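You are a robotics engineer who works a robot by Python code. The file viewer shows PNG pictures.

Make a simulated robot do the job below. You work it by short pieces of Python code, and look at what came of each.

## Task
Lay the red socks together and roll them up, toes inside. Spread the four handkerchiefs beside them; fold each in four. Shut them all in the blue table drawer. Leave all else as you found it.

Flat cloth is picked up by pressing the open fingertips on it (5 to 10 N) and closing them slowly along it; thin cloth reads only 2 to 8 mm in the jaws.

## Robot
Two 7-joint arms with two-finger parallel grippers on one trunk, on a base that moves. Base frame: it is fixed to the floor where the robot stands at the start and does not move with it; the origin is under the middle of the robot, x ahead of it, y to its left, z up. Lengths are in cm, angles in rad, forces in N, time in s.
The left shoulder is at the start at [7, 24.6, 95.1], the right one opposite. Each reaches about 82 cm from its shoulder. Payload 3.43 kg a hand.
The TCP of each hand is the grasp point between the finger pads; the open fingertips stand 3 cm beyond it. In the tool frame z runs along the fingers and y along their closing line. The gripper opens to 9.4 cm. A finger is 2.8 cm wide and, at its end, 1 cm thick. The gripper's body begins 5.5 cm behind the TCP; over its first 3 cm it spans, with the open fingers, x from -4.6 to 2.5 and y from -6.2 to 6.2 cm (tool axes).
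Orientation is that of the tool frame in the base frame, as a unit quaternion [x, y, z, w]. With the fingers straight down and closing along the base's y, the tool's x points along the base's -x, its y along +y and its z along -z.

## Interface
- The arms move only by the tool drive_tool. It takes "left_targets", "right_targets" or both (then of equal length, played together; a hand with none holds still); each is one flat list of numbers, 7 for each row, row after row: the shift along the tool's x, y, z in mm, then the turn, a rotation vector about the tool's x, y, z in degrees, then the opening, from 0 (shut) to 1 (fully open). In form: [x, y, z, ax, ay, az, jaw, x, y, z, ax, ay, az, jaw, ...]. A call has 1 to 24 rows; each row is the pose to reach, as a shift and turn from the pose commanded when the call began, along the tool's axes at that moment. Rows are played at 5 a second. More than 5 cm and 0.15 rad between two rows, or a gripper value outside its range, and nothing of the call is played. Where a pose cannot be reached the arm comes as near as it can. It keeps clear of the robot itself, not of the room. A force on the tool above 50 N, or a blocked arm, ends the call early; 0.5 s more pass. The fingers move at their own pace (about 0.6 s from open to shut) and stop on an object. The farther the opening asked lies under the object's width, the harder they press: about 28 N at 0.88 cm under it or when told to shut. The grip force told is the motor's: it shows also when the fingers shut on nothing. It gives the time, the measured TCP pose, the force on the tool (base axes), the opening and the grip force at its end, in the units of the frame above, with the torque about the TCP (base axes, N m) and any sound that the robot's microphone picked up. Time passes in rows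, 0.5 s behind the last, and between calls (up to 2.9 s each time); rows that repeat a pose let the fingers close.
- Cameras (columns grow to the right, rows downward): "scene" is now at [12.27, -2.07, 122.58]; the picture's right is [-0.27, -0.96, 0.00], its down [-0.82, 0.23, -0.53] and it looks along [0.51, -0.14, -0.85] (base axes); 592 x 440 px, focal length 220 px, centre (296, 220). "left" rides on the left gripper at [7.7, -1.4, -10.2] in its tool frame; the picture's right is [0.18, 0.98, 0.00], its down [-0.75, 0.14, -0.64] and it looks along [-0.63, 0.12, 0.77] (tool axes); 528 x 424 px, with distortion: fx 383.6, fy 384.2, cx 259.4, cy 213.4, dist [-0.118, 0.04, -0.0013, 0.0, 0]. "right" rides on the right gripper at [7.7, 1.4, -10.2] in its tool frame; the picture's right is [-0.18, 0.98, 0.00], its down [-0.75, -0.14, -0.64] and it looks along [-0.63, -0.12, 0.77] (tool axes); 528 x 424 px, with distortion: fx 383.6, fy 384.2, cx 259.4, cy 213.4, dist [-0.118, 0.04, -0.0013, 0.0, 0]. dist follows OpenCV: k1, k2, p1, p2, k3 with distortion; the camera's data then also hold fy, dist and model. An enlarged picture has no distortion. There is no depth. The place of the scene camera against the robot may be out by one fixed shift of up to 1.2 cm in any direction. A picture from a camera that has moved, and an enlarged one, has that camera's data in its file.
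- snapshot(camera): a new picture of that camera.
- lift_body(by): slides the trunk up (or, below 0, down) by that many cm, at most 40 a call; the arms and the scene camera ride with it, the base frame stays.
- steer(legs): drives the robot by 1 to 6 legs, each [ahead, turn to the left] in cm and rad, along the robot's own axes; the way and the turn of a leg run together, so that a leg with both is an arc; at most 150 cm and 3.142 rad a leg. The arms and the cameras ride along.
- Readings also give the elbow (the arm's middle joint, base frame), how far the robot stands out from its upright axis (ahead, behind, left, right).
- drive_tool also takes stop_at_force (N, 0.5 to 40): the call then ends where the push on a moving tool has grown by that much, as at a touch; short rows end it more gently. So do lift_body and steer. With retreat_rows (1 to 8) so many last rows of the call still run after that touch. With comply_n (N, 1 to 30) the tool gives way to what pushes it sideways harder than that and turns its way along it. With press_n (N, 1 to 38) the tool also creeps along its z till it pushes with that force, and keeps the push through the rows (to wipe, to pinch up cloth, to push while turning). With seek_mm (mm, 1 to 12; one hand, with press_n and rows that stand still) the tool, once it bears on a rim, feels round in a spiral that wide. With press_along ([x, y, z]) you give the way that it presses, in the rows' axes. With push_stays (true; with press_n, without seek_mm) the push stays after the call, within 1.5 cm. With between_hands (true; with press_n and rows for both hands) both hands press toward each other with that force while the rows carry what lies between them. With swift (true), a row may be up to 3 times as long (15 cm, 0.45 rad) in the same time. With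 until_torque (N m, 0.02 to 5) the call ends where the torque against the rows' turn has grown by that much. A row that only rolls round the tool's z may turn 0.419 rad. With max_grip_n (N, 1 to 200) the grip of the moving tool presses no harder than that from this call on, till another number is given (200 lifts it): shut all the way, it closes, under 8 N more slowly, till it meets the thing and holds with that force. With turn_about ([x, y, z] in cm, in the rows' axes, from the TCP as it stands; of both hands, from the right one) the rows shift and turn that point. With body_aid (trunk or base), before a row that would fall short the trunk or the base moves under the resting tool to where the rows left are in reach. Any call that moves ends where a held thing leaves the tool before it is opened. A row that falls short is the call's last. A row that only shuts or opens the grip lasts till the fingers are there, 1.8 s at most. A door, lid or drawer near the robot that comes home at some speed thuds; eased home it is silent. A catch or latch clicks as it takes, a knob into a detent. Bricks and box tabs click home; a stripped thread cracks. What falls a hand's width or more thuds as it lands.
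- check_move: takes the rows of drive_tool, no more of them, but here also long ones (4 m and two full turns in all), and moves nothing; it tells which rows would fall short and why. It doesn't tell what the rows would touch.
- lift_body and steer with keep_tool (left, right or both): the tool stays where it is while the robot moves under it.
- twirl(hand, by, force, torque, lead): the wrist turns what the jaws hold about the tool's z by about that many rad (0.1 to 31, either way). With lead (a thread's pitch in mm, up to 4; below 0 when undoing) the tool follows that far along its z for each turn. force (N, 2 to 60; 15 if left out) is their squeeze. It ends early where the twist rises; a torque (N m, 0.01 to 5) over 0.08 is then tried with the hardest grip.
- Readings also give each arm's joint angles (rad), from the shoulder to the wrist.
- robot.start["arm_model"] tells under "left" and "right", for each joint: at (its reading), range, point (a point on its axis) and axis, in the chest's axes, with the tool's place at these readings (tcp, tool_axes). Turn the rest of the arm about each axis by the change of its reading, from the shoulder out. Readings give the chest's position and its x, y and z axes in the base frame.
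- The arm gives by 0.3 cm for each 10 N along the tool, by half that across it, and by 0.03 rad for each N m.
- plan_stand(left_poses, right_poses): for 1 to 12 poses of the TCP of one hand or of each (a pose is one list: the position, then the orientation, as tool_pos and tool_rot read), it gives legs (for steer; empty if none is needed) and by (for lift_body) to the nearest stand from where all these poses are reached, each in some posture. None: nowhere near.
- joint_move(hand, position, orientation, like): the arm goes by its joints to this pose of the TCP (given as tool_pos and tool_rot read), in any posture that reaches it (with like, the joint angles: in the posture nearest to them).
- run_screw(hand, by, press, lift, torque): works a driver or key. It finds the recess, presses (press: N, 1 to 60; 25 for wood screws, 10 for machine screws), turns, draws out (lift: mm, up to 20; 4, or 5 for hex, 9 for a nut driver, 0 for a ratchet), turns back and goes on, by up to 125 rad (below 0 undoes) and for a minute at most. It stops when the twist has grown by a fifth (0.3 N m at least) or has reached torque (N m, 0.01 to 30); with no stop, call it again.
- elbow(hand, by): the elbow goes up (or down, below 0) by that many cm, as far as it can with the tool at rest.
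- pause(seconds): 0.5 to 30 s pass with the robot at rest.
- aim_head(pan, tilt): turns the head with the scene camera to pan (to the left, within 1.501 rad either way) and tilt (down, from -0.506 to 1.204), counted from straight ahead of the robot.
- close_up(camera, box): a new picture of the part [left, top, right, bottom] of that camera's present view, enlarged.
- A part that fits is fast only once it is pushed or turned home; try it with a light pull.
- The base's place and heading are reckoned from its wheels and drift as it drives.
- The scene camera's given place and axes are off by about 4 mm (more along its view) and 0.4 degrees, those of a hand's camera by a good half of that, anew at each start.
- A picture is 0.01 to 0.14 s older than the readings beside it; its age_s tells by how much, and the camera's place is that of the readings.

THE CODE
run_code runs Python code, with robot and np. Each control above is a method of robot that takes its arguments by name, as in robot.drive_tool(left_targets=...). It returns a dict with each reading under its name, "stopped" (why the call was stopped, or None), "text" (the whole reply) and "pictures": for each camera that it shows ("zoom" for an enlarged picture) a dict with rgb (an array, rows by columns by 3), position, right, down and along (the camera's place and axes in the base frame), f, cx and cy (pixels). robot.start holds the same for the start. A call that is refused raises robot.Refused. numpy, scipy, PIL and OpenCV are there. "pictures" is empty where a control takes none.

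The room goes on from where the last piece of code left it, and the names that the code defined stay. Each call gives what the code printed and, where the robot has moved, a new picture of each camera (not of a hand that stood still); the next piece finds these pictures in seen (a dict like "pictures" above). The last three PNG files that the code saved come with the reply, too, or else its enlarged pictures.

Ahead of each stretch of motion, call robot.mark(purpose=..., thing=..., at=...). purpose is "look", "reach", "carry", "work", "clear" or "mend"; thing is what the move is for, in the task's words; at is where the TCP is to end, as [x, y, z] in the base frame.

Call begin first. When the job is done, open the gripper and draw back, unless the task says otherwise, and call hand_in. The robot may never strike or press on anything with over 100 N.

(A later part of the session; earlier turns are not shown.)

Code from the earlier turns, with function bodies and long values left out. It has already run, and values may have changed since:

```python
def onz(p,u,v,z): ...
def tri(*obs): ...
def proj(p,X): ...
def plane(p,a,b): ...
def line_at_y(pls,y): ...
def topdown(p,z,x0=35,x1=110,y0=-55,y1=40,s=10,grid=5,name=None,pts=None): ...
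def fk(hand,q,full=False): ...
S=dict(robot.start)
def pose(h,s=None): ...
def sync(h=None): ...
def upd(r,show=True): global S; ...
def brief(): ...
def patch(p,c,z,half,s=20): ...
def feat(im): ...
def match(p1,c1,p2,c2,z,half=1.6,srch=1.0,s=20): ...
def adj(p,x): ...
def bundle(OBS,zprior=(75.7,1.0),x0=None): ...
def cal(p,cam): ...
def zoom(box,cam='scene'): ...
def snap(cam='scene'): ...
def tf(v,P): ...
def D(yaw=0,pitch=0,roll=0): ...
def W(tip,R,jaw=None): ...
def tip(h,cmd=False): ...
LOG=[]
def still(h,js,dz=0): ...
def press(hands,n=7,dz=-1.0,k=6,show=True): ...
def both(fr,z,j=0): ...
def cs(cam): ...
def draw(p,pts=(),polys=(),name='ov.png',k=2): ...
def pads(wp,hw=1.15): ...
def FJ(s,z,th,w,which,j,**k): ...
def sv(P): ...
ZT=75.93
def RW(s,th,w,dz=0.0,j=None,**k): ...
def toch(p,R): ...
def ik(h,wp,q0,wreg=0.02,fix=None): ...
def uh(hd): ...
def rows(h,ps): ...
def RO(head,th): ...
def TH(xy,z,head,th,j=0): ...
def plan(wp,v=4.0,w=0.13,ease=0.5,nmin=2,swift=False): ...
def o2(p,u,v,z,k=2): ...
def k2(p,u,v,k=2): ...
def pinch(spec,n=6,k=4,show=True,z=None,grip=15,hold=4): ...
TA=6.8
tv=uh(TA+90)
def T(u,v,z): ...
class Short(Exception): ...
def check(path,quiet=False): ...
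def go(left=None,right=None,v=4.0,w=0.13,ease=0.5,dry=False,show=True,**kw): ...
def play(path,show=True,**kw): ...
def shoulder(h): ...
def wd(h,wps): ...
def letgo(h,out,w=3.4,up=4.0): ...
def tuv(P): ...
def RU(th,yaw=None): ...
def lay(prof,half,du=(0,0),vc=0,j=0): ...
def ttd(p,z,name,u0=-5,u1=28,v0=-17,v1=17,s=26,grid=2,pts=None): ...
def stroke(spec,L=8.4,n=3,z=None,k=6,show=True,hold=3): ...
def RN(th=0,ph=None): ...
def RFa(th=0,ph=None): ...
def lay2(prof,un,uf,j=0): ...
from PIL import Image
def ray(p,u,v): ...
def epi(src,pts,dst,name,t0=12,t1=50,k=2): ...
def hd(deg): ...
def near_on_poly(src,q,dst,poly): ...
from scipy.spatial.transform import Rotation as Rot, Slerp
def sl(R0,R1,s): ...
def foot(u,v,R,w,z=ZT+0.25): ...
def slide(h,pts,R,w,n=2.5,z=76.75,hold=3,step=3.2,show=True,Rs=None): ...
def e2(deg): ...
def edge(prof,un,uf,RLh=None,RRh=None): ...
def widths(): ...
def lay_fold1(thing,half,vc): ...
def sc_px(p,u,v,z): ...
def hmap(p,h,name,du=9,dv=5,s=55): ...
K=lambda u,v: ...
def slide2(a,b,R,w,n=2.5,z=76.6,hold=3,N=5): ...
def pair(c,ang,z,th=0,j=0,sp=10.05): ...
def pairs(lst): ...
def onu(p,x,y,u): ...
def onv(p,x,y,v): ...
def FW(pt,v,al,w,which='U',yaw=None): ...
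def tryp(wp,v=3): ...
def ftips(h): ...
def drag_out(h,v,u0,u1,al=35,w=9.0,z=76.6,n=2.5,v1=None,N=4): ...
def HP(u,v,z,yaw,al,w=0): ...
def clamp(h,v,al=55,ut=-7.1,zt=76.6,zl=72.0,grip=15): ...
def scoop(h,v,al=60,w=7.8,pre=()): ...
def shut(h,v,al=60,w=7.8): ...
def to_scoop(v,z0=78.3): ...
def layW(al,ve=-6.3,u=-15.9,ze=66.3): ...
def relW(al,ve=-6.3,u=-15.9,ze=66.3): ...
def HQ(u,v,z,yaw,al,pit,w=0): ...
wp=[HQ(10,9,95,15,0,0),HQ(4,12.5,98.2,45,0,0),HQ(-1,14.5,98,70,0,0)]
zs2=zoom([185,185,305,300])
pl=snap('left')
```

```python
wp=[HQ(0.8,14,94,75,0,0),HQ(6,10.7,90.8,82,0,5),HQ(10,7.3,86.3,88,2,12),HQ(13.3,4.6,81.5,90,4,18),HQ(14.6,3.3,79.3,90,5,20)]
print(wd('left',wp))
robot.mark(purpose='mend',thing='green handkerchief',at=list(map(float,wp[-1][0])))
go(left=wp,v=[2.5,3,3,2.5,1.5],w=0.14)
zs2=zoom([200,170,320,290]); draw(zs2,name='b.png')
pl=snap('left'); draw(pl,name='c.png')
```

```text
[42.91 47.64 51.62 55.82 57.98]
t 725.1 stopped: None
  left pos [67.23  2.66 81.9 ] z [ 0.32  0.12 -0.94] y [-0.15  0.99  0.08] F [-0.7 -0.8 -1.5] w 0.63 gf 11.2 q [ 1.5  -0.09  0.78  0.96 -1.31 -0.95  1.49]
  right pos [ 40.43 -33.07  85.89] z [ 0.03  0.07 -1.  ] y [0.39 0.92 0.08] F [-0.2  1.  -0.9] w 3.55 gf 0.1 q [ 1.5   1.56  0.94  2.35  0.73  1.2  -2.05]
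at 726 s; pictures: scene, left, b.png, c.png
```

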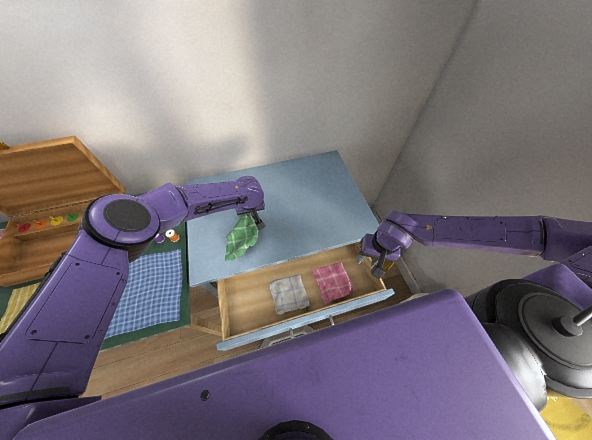

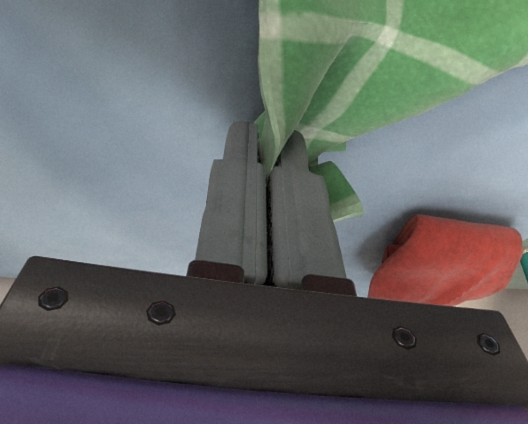

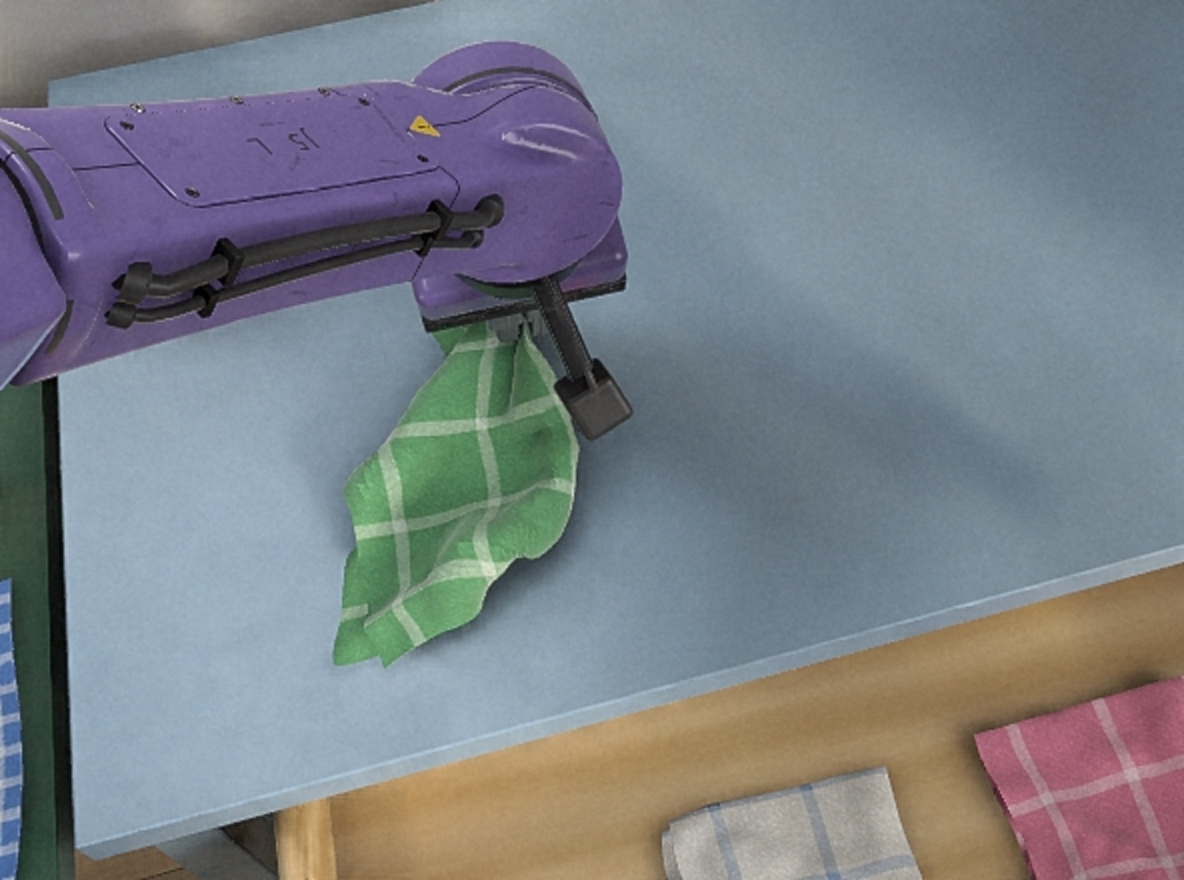

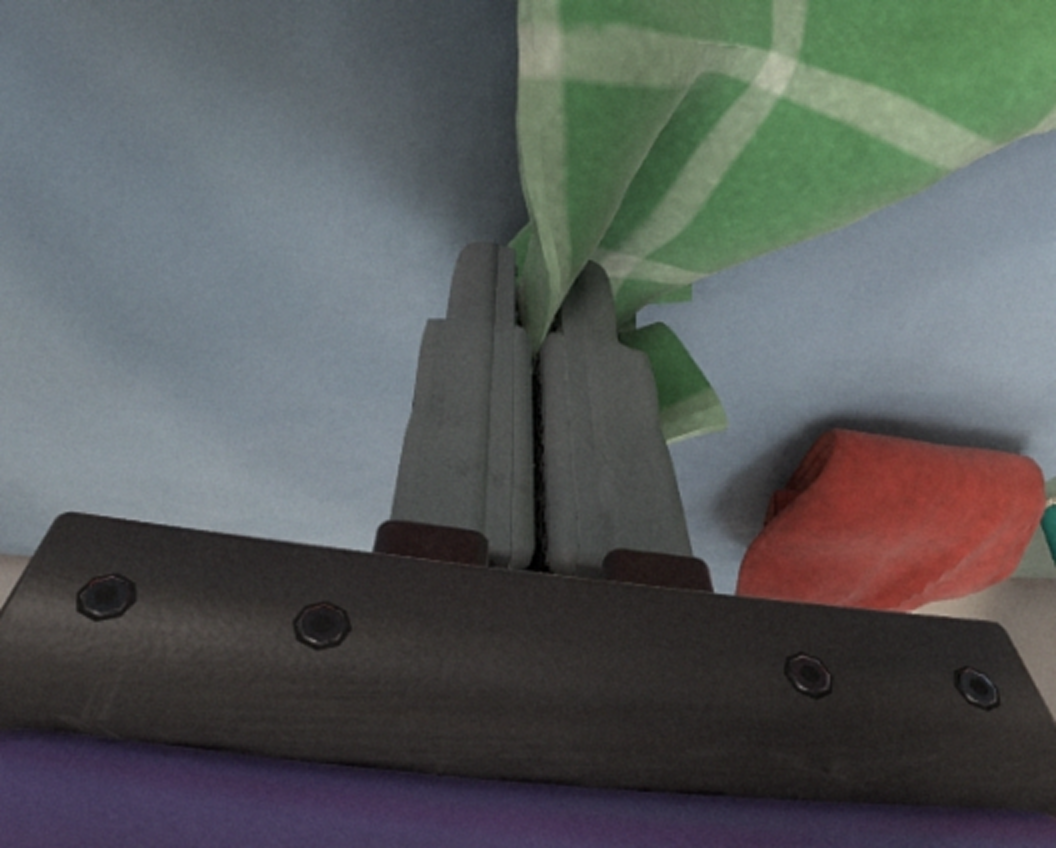

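```python
wp=[HQ(13.3,-0.5,79.2,90,0,22),HQ(11.3,-5.5,78.8,88,-5,22)]
print(wd('left',wp))
robot.mark(purpose='mend',thing='green handkerchief',at=list(map(float,wp[-1][0])))
go(left=wp,v=[2.2,2.2],w=0.14)
zs2=zoom([210,170,330,290]); draw(zs2,name='b.png')
pl=snap('left'); draw(pl,name='c.png')
```

```text
[57.27 57.53]
t 728.1 stopped: None
  left pos [64.83 -5.91 81.41] z [ 0.37 -0.04 -0.93] y [-0.05  1.   -0.07] F [-0.9 -1.3 -1.2] w 0.63 gf 10.9 q [ 1.49 -0.18  0.79  0.99 -1.42 -0.79  1.56]
  right pos [ 40.43 -33.05  85.89] z [ 0.03  0.07 -1.  ] y [0.39 0.92 0.08] F [ 0.2  1.  -0.9] w 3.55 gf 0.1 q [ 1.5   1.56  0.94  2.35  0.72  1.19 -2.04]
at 729 s; pictures: scene, left, b.png, c.png
```

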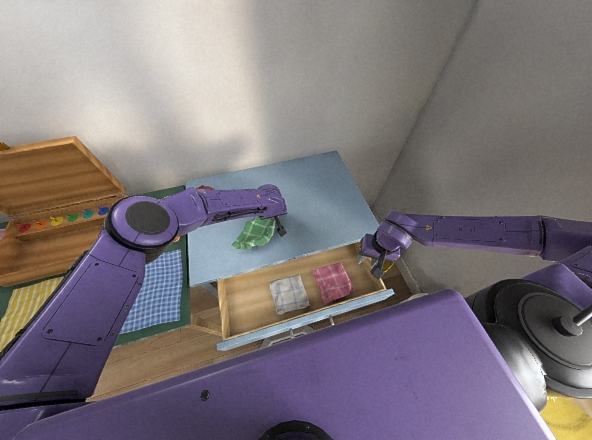

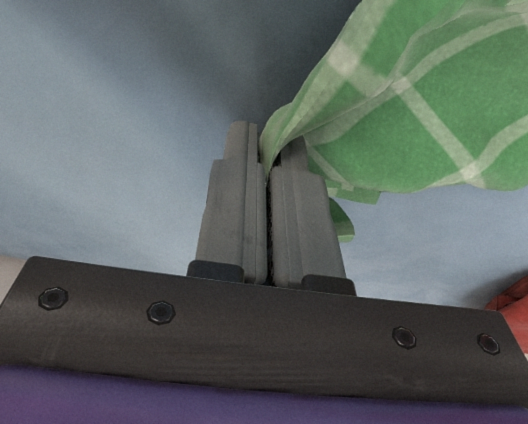

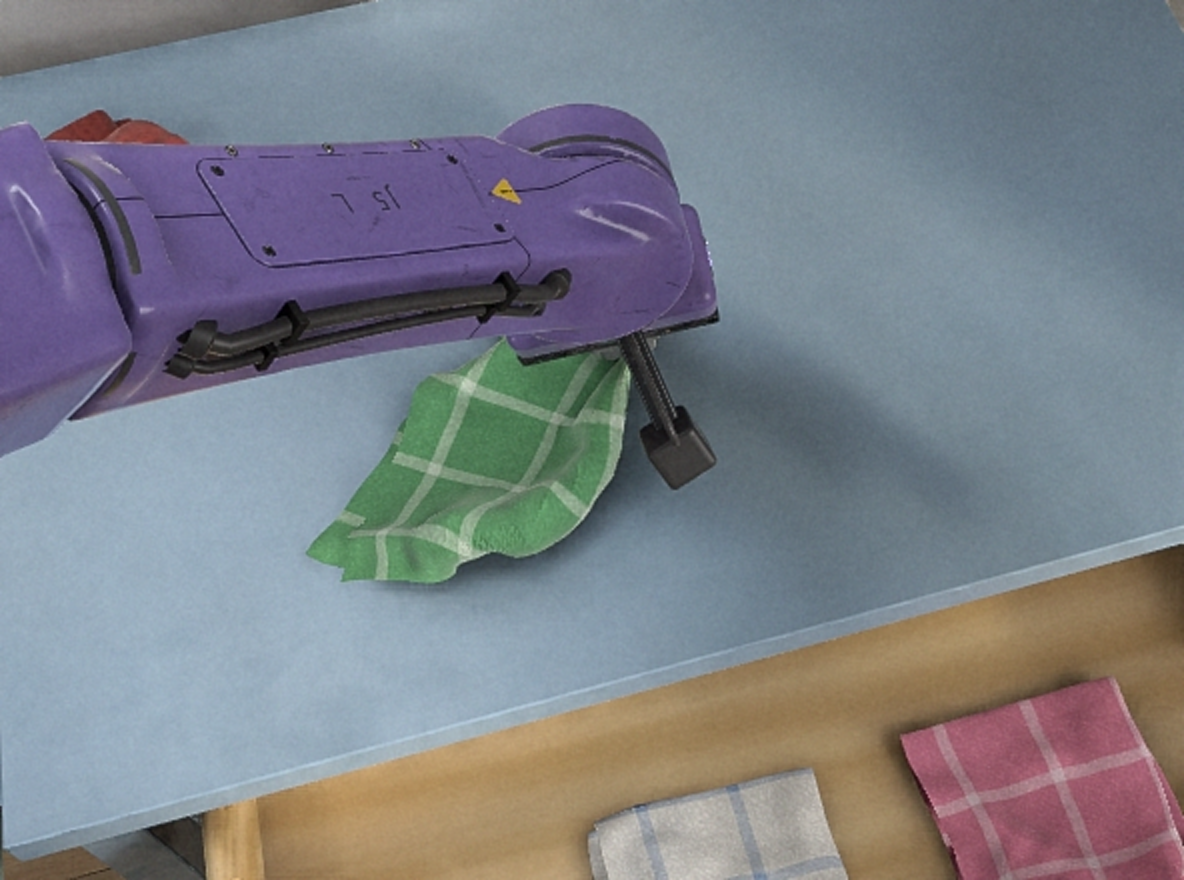

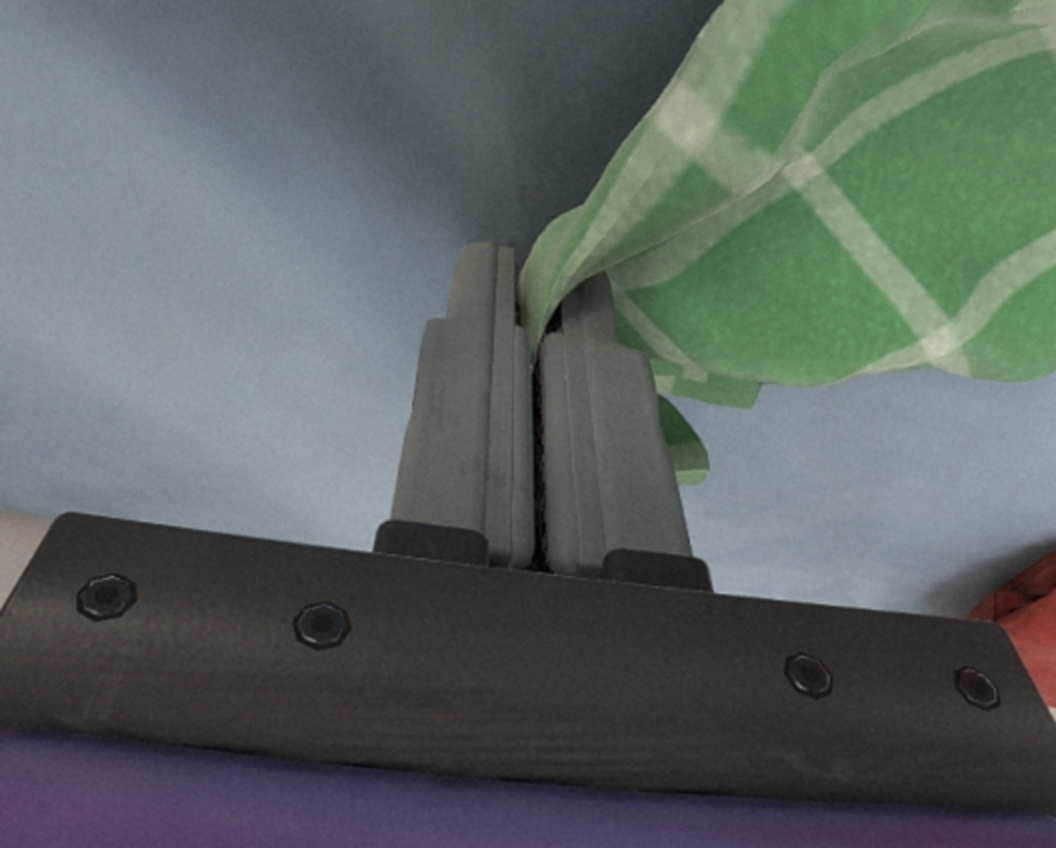

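```python
wp=[HQ(11.2,-6.6,77.3,88,0,20),HQ(11.2,-7.0,77.5,88,0,20,2.0),HQ(11.2,-7.8,78.2,88,0,20,3.6),HQ(10.5,-7.8,82.5,88,0,18,3.6),HQ(3,12,89,70,0,5,3.6)]
robot.mark(purpose='mend',thing='green handkerchief',at=list(map(float,wp[-1][0])))
go(left=wp,v=[1.3,1,1,2.5,4],w=0.14,max_grip_n=15)
zs2=zoom([220,185,310,265]); draw(zs2,name='b.png')
ttd(zs2,ZT+0.3,'c.png',u0=-6,u1=26,v0=-16,v1=18,s=28,grid=2)
```

```text
t 732.1 stopped: None
  left pos [55.43 10.18 91.92] z [ 0.08  0.01 -1.  ] y [0.22 0.97 0.03] F [ 0.3 -0.7 -0.5] w 3.63 gf 0.0 q [ 1.84  0.45  0.88  1.73 -1.18 -1.11  1.16]
  right pos [ 40.43 -33.07  85.88] z [ 0.03  0.07 -1.  ] y [0.39 0.92 0.08] F [ 0.2  1.3 -0.6] w 3.55 gf 0.1 q [ 1.5   1.56  0.94  2.35  0.72  1.19 -2.05]
at 732 s; pictures: scene, left, b.png, c.png
```

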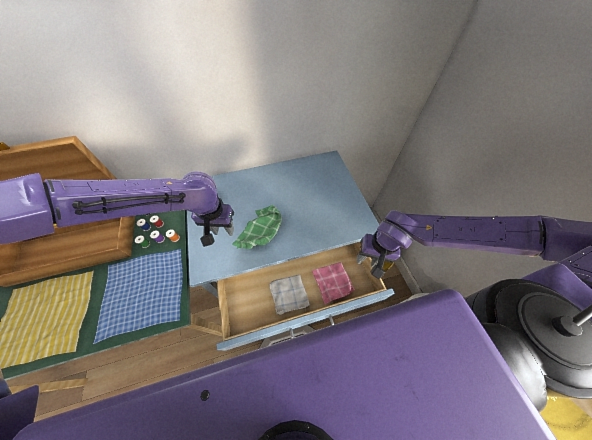

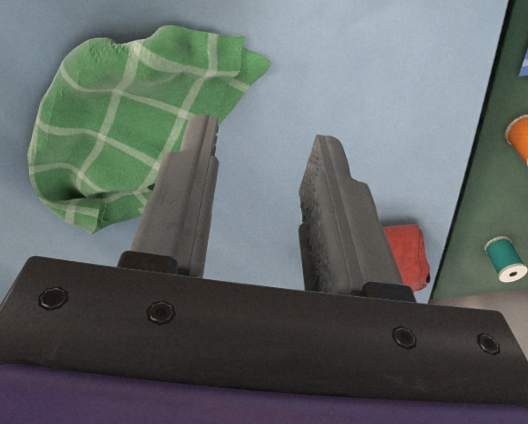

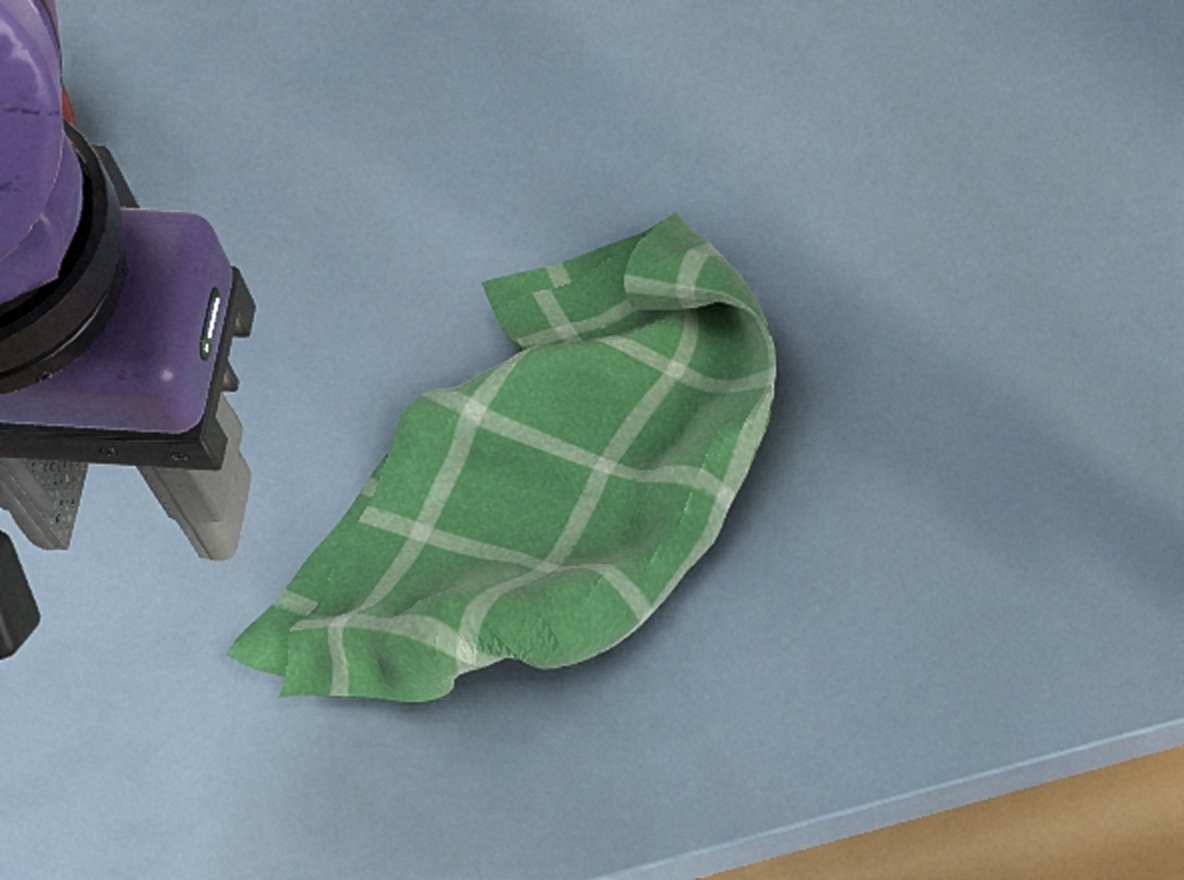

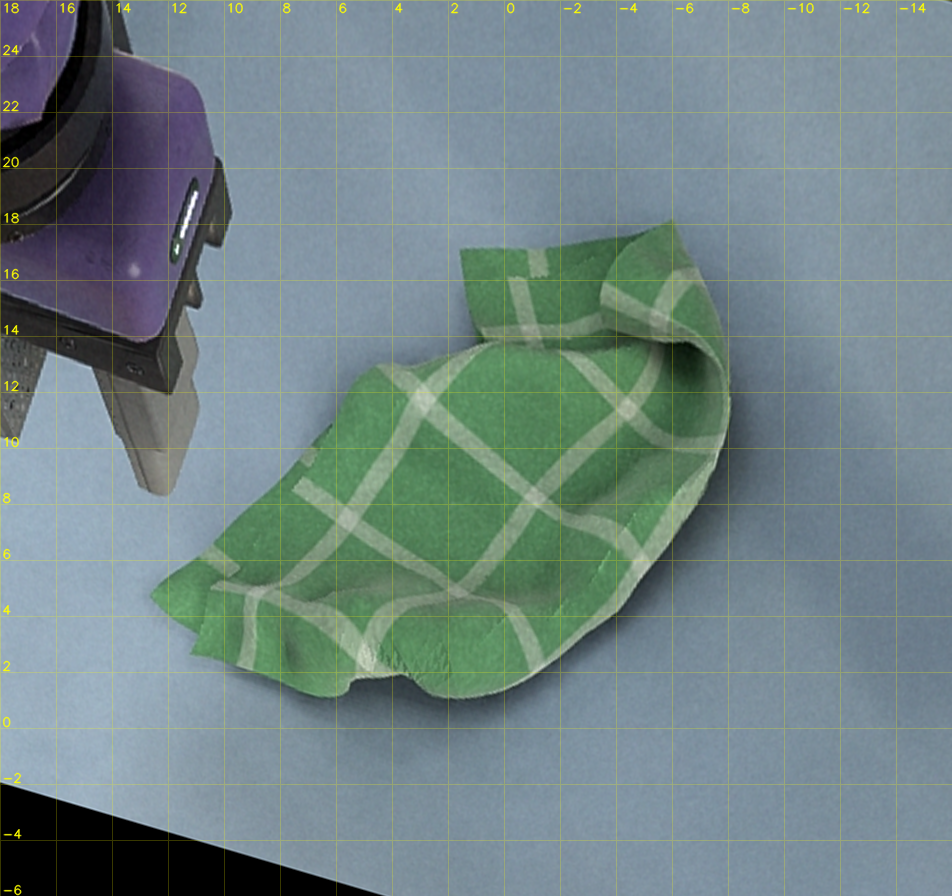

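```python
import inspect
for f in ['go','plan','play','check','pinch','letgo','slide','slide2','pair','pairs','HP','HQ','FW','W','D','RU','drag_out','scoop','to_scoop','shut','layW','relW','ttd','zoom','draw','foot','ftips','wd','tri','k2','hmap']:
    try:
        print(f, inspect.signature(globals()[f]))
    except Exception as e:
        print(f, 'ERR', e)
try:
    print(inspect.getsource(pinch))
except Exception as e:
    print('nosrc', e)
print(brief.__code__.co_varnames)
print(tuv(tip('left')), tuv(tip('right')), widths())
```

```text
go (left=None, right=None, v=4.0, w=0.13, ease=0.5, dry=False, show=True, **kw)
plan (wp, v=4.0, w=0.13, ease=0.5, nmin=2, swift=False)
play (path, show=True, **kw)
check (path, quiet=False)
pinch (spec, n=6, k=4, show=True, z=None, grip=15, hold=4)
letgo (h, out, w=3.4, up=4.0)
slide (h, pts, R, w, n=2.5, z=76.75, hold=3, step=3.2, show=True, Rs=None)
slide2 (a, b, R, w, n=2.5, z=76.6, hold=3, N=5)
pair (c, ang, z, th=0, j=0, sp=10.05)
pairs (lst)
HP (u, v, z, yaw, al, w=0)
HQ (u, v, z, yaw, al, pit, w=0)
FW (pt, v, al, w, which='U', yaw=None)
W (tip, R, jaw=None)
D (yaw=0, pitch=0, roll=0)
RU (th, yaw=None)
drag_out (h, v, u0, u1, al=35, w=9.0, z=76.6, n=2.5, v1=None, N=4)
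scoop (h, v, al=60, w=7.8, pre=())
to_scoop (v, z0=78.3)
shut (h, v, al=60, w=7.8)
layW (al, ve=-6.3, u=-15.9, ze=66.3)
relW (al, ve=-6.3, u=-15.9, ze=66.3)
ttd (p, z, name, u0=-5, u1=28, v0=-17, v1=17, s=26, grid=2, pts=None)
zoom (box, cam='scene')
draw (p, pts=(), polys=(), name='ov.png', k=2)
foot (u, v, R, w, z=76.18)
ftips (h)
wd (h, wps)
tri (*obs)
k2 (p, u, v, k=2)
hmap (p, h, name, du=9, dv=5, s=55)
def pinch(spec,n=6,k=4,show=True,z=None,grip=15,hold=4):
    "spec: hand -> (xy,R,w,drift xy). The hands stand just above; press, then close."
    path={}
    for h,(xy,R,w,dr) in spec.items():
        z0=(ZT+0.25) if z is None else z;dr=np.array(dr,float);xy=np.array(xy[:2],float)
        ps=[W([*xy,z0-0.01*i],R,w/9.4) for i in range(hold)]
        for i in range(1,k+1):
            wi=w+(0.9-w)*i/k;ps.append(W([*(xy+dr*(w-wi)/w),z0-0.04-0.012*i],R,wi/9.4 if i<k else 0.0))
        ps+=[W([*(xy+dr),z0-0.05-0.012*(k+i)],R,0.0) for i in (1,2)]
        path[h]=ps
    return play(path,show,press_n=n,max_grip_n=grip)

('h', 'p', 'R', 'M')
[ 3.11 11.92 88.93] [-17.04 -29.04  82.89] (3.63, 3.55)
at 732 s; pictures: none, as the robot has not moved
```

```python
pz=zoom([220,185,310,265])
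ttd(pz,ZT+0.2,'g_top.png',u0=-8,u1=24,v0=-14,v1=18,s=26)
```

```text
at 732 s; pictures: g_top.png
```

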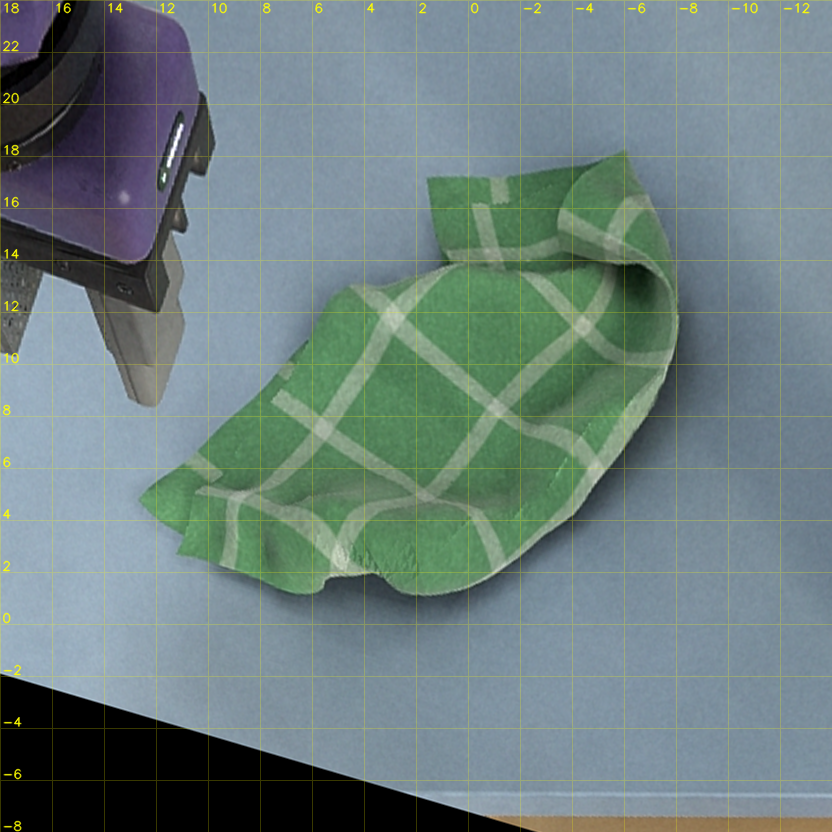

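```python
pl=snap('left'); ps_=snap('scene')
Image.fromarray(pl['rgb']).resize((1056,848),Image.LANCZOS).save('l.png')
Image.fromarray(ps_['rgb']).resize((1184,880),Image.LANCZOS).save('s.png')
Image.fromarray(pz['rgb']).save('z.png')
```

```text
at 732 s; pictures: l.png, s.png, z.png
```

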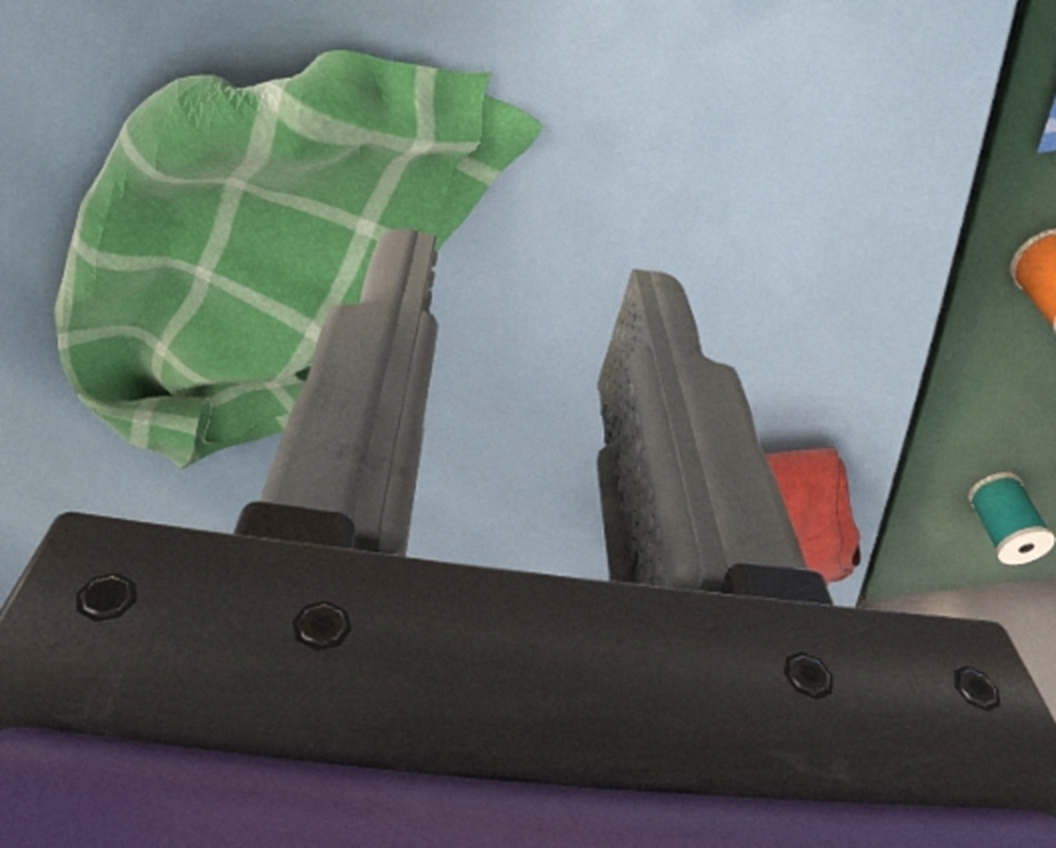

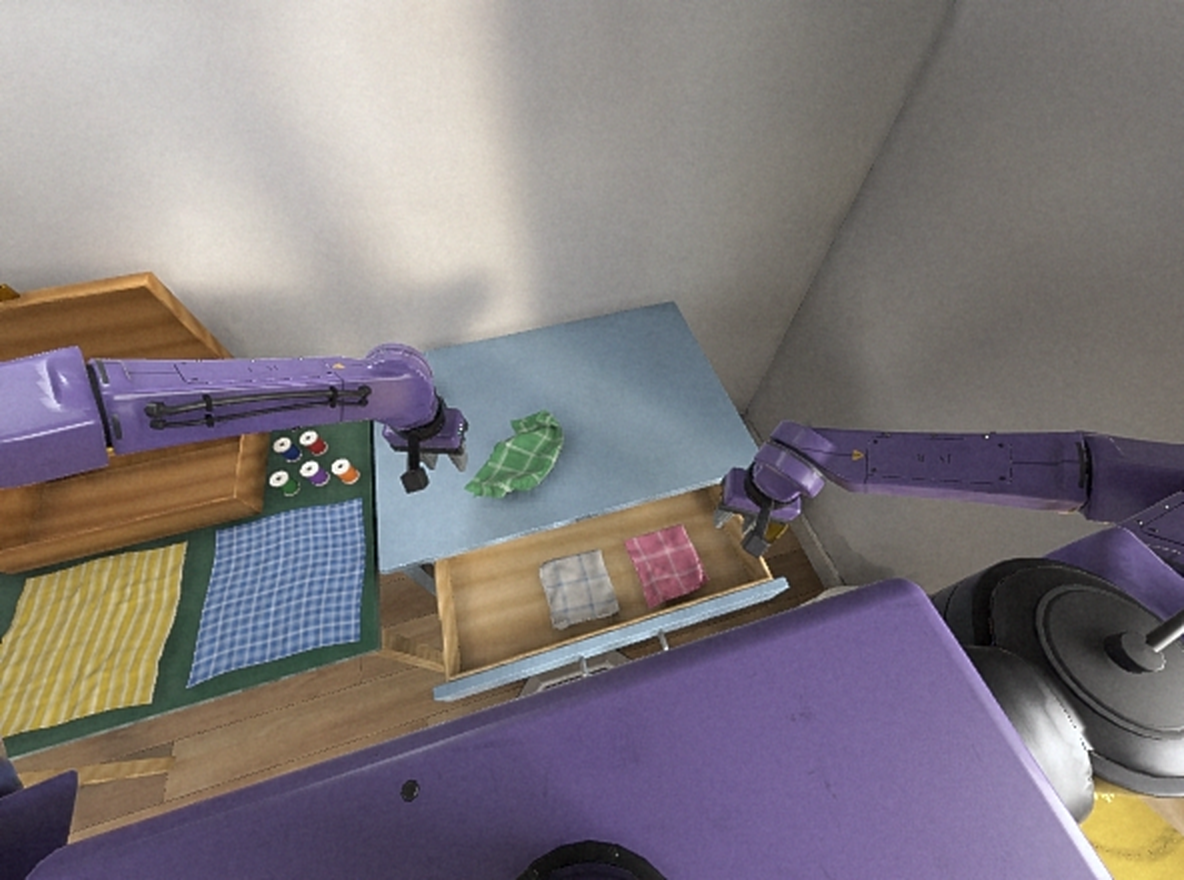

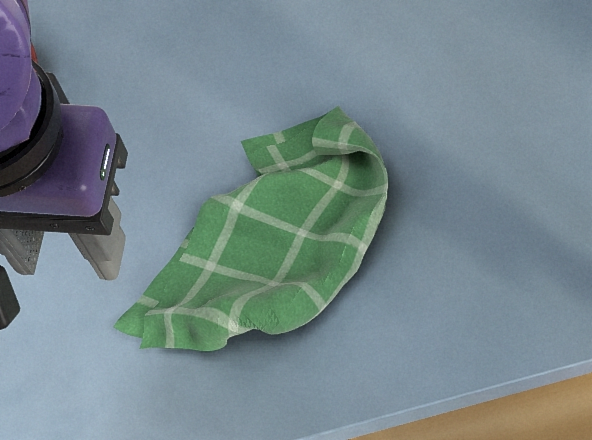

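```python
zl=zoom([20,15,290,240],'left')
Image.fromarray(zl['rgb']).resize((zl['rgb'].shape[1]*2,zl['rgb'].shape[0]*2),Image.LANCZOS).save('l.png')
zs=zoom([230,200,290,252])
Image.fromarray(zs['rgb']).resize((zs['rgb'].shape[1]*2,zs['rgb'].shape[0]*2),Image.LANCZOS).save('s.png')
ttd(zl,ZT+0.2,'g_top.png',u0=-8,u1=24,v0=-14,v1=18,s=26)
print(tuv(zl['position']),tuv(zs['position']))
```

```text
[ -5.7   13.16 101.39] [-34.94  -0.4  150.45]
at 732 s; pictures: l.png, s.png, g_top.png
```

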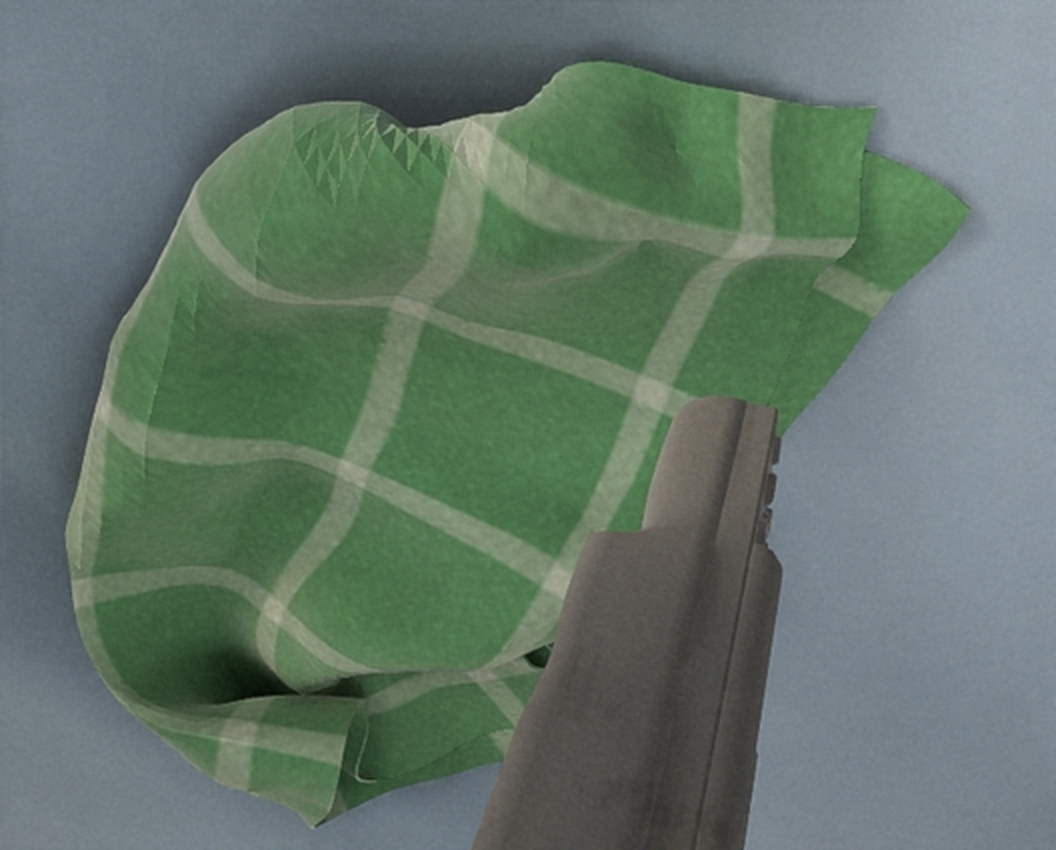

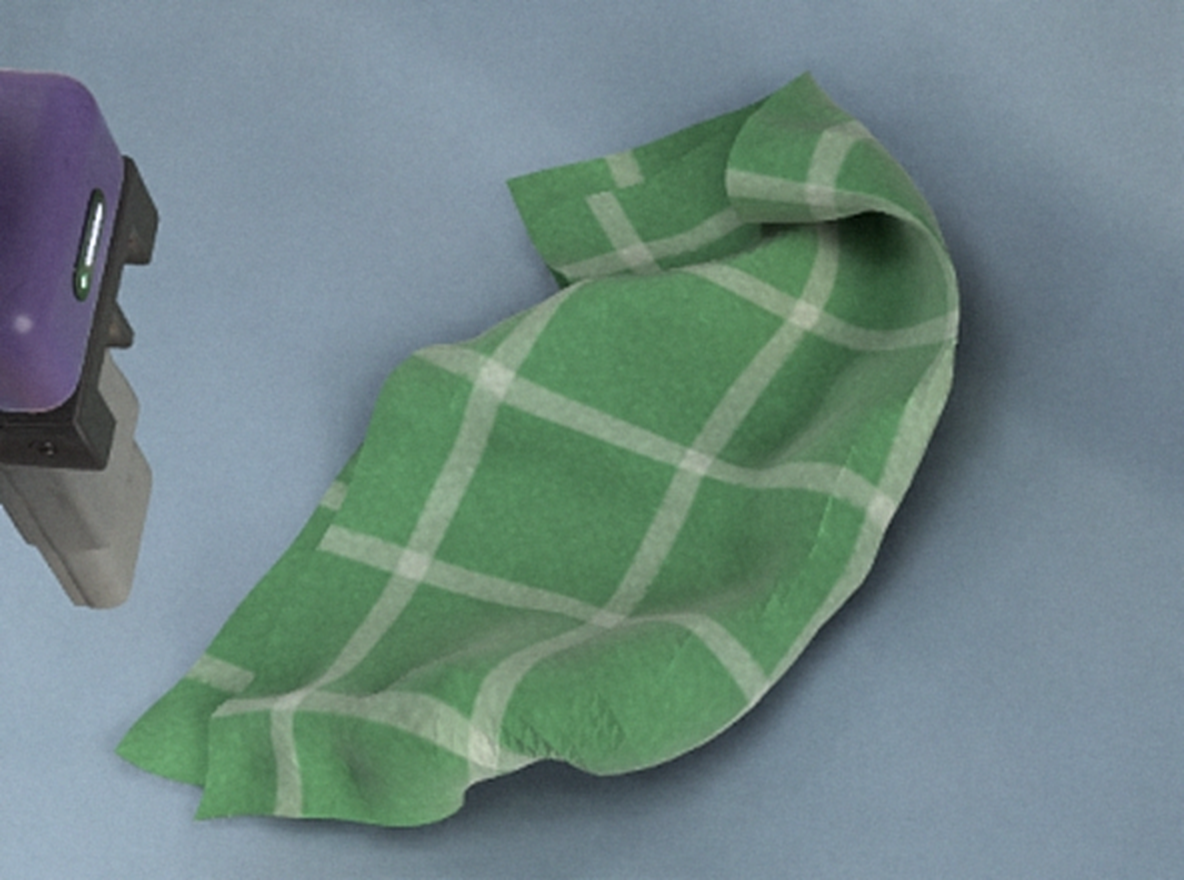

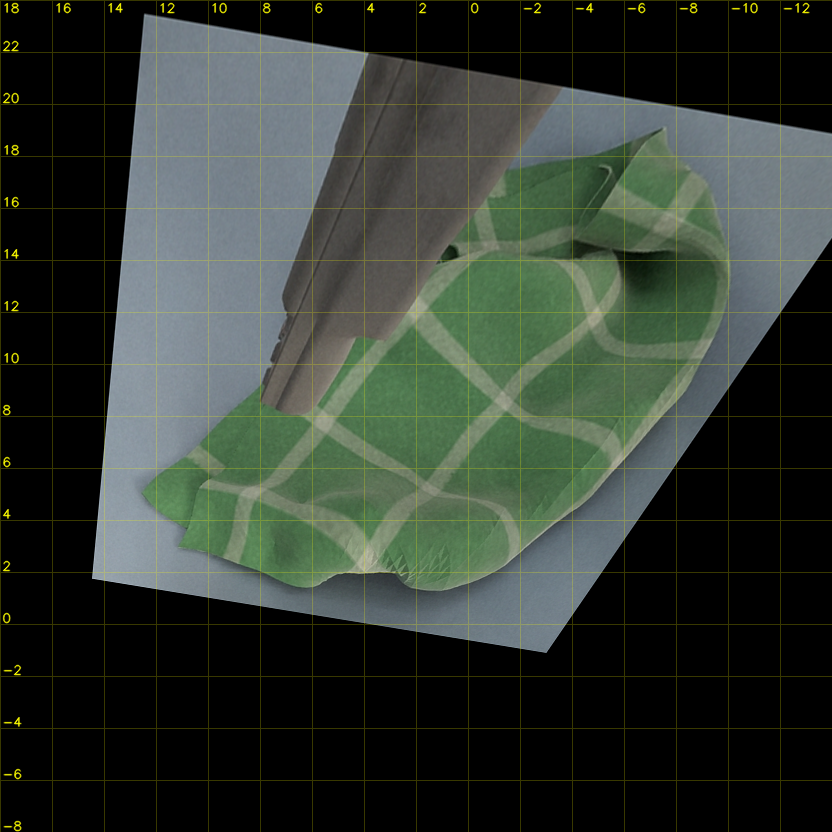

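```python
m={'lowcorner':((970,209),(116,751)),'upcorner':((877,108),(197,820)),'A1':((752,245),(287,702)),'B1':((652,393),(412,566)),'C1':((555,580),(494,380)),
'B2':((410,308),(610,620)),'C2':((352,472),(696,462)),'D2':((273,607),(805,317)),'A2':((478,145),(485,748)),'Bc':((193,210),(760,690)),'Cc':((108,412),(882,508)),'Dc':((82,594),(952,325)),
'farcrease':((314,827),(808,73)),'hoodE2':((240,737),(820,190)),'hoodend':((345,750),(727,183)),'E1':((485,680),(640,262))}
for k,(a,b) in m.items():
    X,e=tri(k2(zl,*a),k2(zs,*b));print(k,np.round(tuv(X)-[0,0,ZT],2),e)
print(S['chest position'], tuv(shoulder('left')), tuv(shoulder('right')))
print(LOG[-1])
```

```text
lowcorner [ 5.04 12.62 -0.03] [0.13, 0.13]
upcorner [ 3.1  11.21 -0.45] [0.14, 0.14]
A1 [4.4  8.66 1.42] [0.15, 0.15]
B1 [7.64 5.6  0.2 ] [0.14, 0.14]
C1 [10.56  2.84  2.22] [0.07, 0.07]
B2 [4.98 1.57 0.33] [0.17, 0.17]
C2 [ 8.22 -1.11  0.57] [0.12, 0.12]
D2 [11.15 -4.36  0.81] [0.13, 0.13]
A2 [1.75 4.7  2.06] [0.12, 0.12]
Bc [ 2.29 -1.29  0.67] [0.27, 0.27]
Cc [ 5.67 -4.88  1.12] [0.23, 0.23]
Dc [ 9.4  -7.5   1.82] [0.17, 0.17]
farcrease [16.99 -5.9   2.11] [0.16, 0.16]
hoodE2 [13.   -5.35  3.04] [0.12, 0.12]
hoodend [13.92 -3.34  2.87] [0.13, 0.13]
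E1 [14.51 -0.94 -0.02] [0.33, 0.33]
[7.33, -5.81, 123.46] [-39.59  26.31 123.46] [-40.02 -22.95 123.45]
clock: 732.1
left_tool_pos: [55.43, 10.18, 91.92]
left_tool_rot: [0.113, 0.993, 0.009, 0.041]
left_force: [0.3, -0.7, -0.5]
left_wrist_torque: [0.08, 0.04, 0.03]
left_grip_width: 3.63
left_finger_force: 0.0
left_joint angles: [1.843, 0.445, 0.883, 1.731, -1.176, -1.112, 1.161]
left_elbow: [36.9, 32.7, 128.9]
right_tool_pos: [40.43, -33.07, 85.88]
right_tool_rot: [0.199, 0.979, 0.039, 0.007]
right_force: [0.2, 1.3, -0.6]
right_wrist_torque: [-0.16, 0.04, 0.02]
right_grip_width: 3.55
right_finger_force: 0.1
right_joint angles: [1.499, 1.562, 0.942, 2.346, 0.724, 1.192, -2.046]
right_elbow: [22.7, -58.0, 121.5]
left joints allow a turn about the tool's z of: [4.189, -2.967]
trunk travel left (down, up): [-81.5, 2.5]
robot x, y, heading: [7.25, -5.48, 0.109]
stands out: [54.0, 27.0, 43.0, 60.0]
chest position: [7.33, -5.81, 123.46]
chest axes: [[0.9939, 0.1098, -0.0003], [-0.1098, 0.9939, 0.0002], [0.0003, -0.0002, 1.0]]
head pan, tilt: [-0.276, 1.018]
at 732 s; pictures: none, as the robot has not moved
```

```python
Rg=D(TA-25,30,0); fdir=np.array([np.cos(np.radians(-25)),np.sin(np.radians(-25))])
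c0=np.array([15.2,-0.6])+fdir*1.0
robot.mark(purpose='mend',thing='green handkerchief',at=list(map(float,W(T(*c0,76.8),Rg)[0])))
L=[W(T(*c0,90.5),Rg,1.2/9.4)]
Rr=[W(T(-2,-17,98),D(TA+25,12,0),3.7/9.4)]
go(left=L,right=Rr,v=4.5,w=0.14,show=False)
r=robot.lift_body(by=-12);upd(r);sync()
print(tuv(tip('left')),tuv(tip('right')),S['chest position'])
```

```text
t 736.5 stopped: None
  left pos [68.86 -0.62 80.93] z [ 0.47 -0.16 -0.87] y [ 0.31  0.95 -0.  ] F [-1.4 -2.  -1.4] w 1.11 gf 0.1 q [ 1.68  0.15  0.98  1.31 -1.56 -0.79  1.15]
  right pos [ 53.58 -19.37  88.75] z [ 0.17  0.11 -0.98] y [-0.53  0.85  0.  ] F [-0.3  1.4 -1.7] w 3.55 gf 0.0 q [ 1.75  1.05  1.25  2.17  1.    1.45 -2.86]
[16.27 -1.02 78.32] [ -1.93 -16.94  85.81] [7.28, -5.8, 111.66]
at 736 s; pictures: scene, right, left
```

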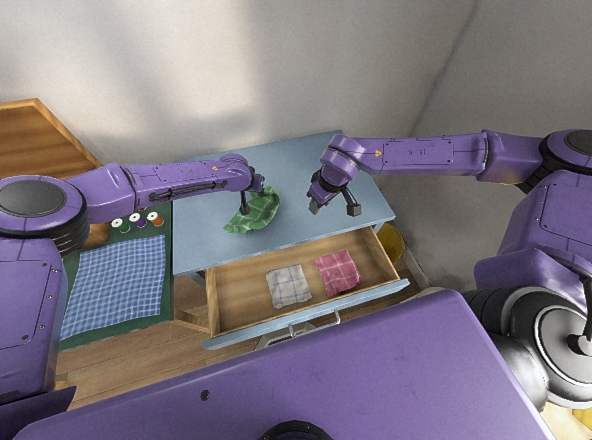

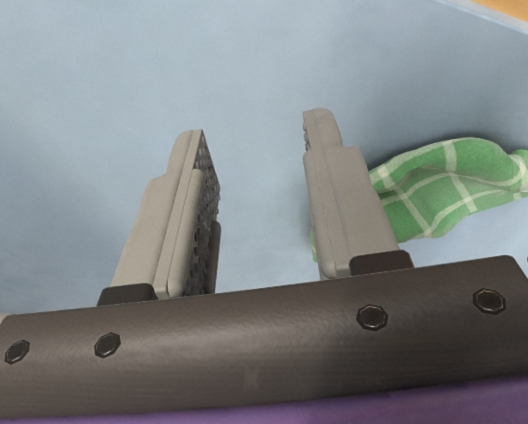

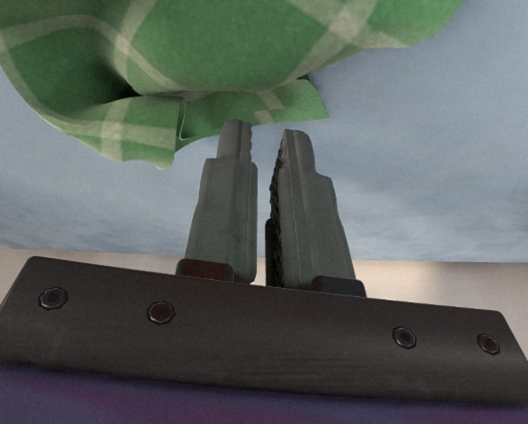

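```python
pl=snap('left')
wp=W(T(*c0,76.75),Rg,1.2/9.4)
polys=[[np.array([q[0],q[1],ZT+0.2]) for q in pp] for pp in pads(wp)]
print([[np.round(tuv(q),2) for q in pp] for pp in pads(wp)])
draw(pl,polys=polys,name='ov.png')
ttd(pl,ZT+0.2,'g_top.png',u0=8,u1=22,v0=-9,v1=7,s=50,grid=1)
print([l for l in r['text'].split('\n') if 'allow' in l])
for ang in (-128,-115):
    Rz=Rot.from_euler('z',ang,degrees=True)
    a=W(T(12.6,3.8,76.6),Rz*RN(0,6),0.4); b=W(T(6.6,-4,76.6),Rz*RFa(0,18),0.4)
    print(ang,wd('left',[a]),wd('right',[b]))
    go(left=[W(T(12.6,3.8,84),Rz*RN(0,6),0.4),a],dry=True); go(right=[W(T(6.6,-4,84),Rz*RFa(0,18),0.4),b],dry=True)
```

```text
[[array([15.46, -0.06, 76.18]), array([15.88,  0.85, 76.18]), array([17.69,  0.01, 77.32]), array([17.26, -0.9 , 77.32])], [array([14.95, -1.15, 76.18]), array([14.53, -2.05, 76.18]), array([16.33, -2.89, 77.32]), array([16.76, -1.99, 77.32])]]
[]
-128 [59.01] [46.78]
17 rows: every row is in reach
7 rows: right hand would fall short: row 4, 5, 6, 7 (row 4: joint 7 at its end (1 is at the shoulder); short by 1.1 cm and 0.052 rad; another posture of the arm reaches the last pose; with body_aid the robot looks for a place from which the rows are in reach)
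-115 [58.51] [47.75]
16 rows: every row is in reach
9 rows: right hand would fall short: row 4, 5, 6, 7, 8, 9 (row 4: joint 7 at its end (1 is at the shoulder); short by 2.6 cm and 0.105 rad; another posture of the arm reaches the last pose; with body_aid the robot looks for a place from which the rows are in reach)
at 736 s; pictures: scene, ov.png, g_top.png
```

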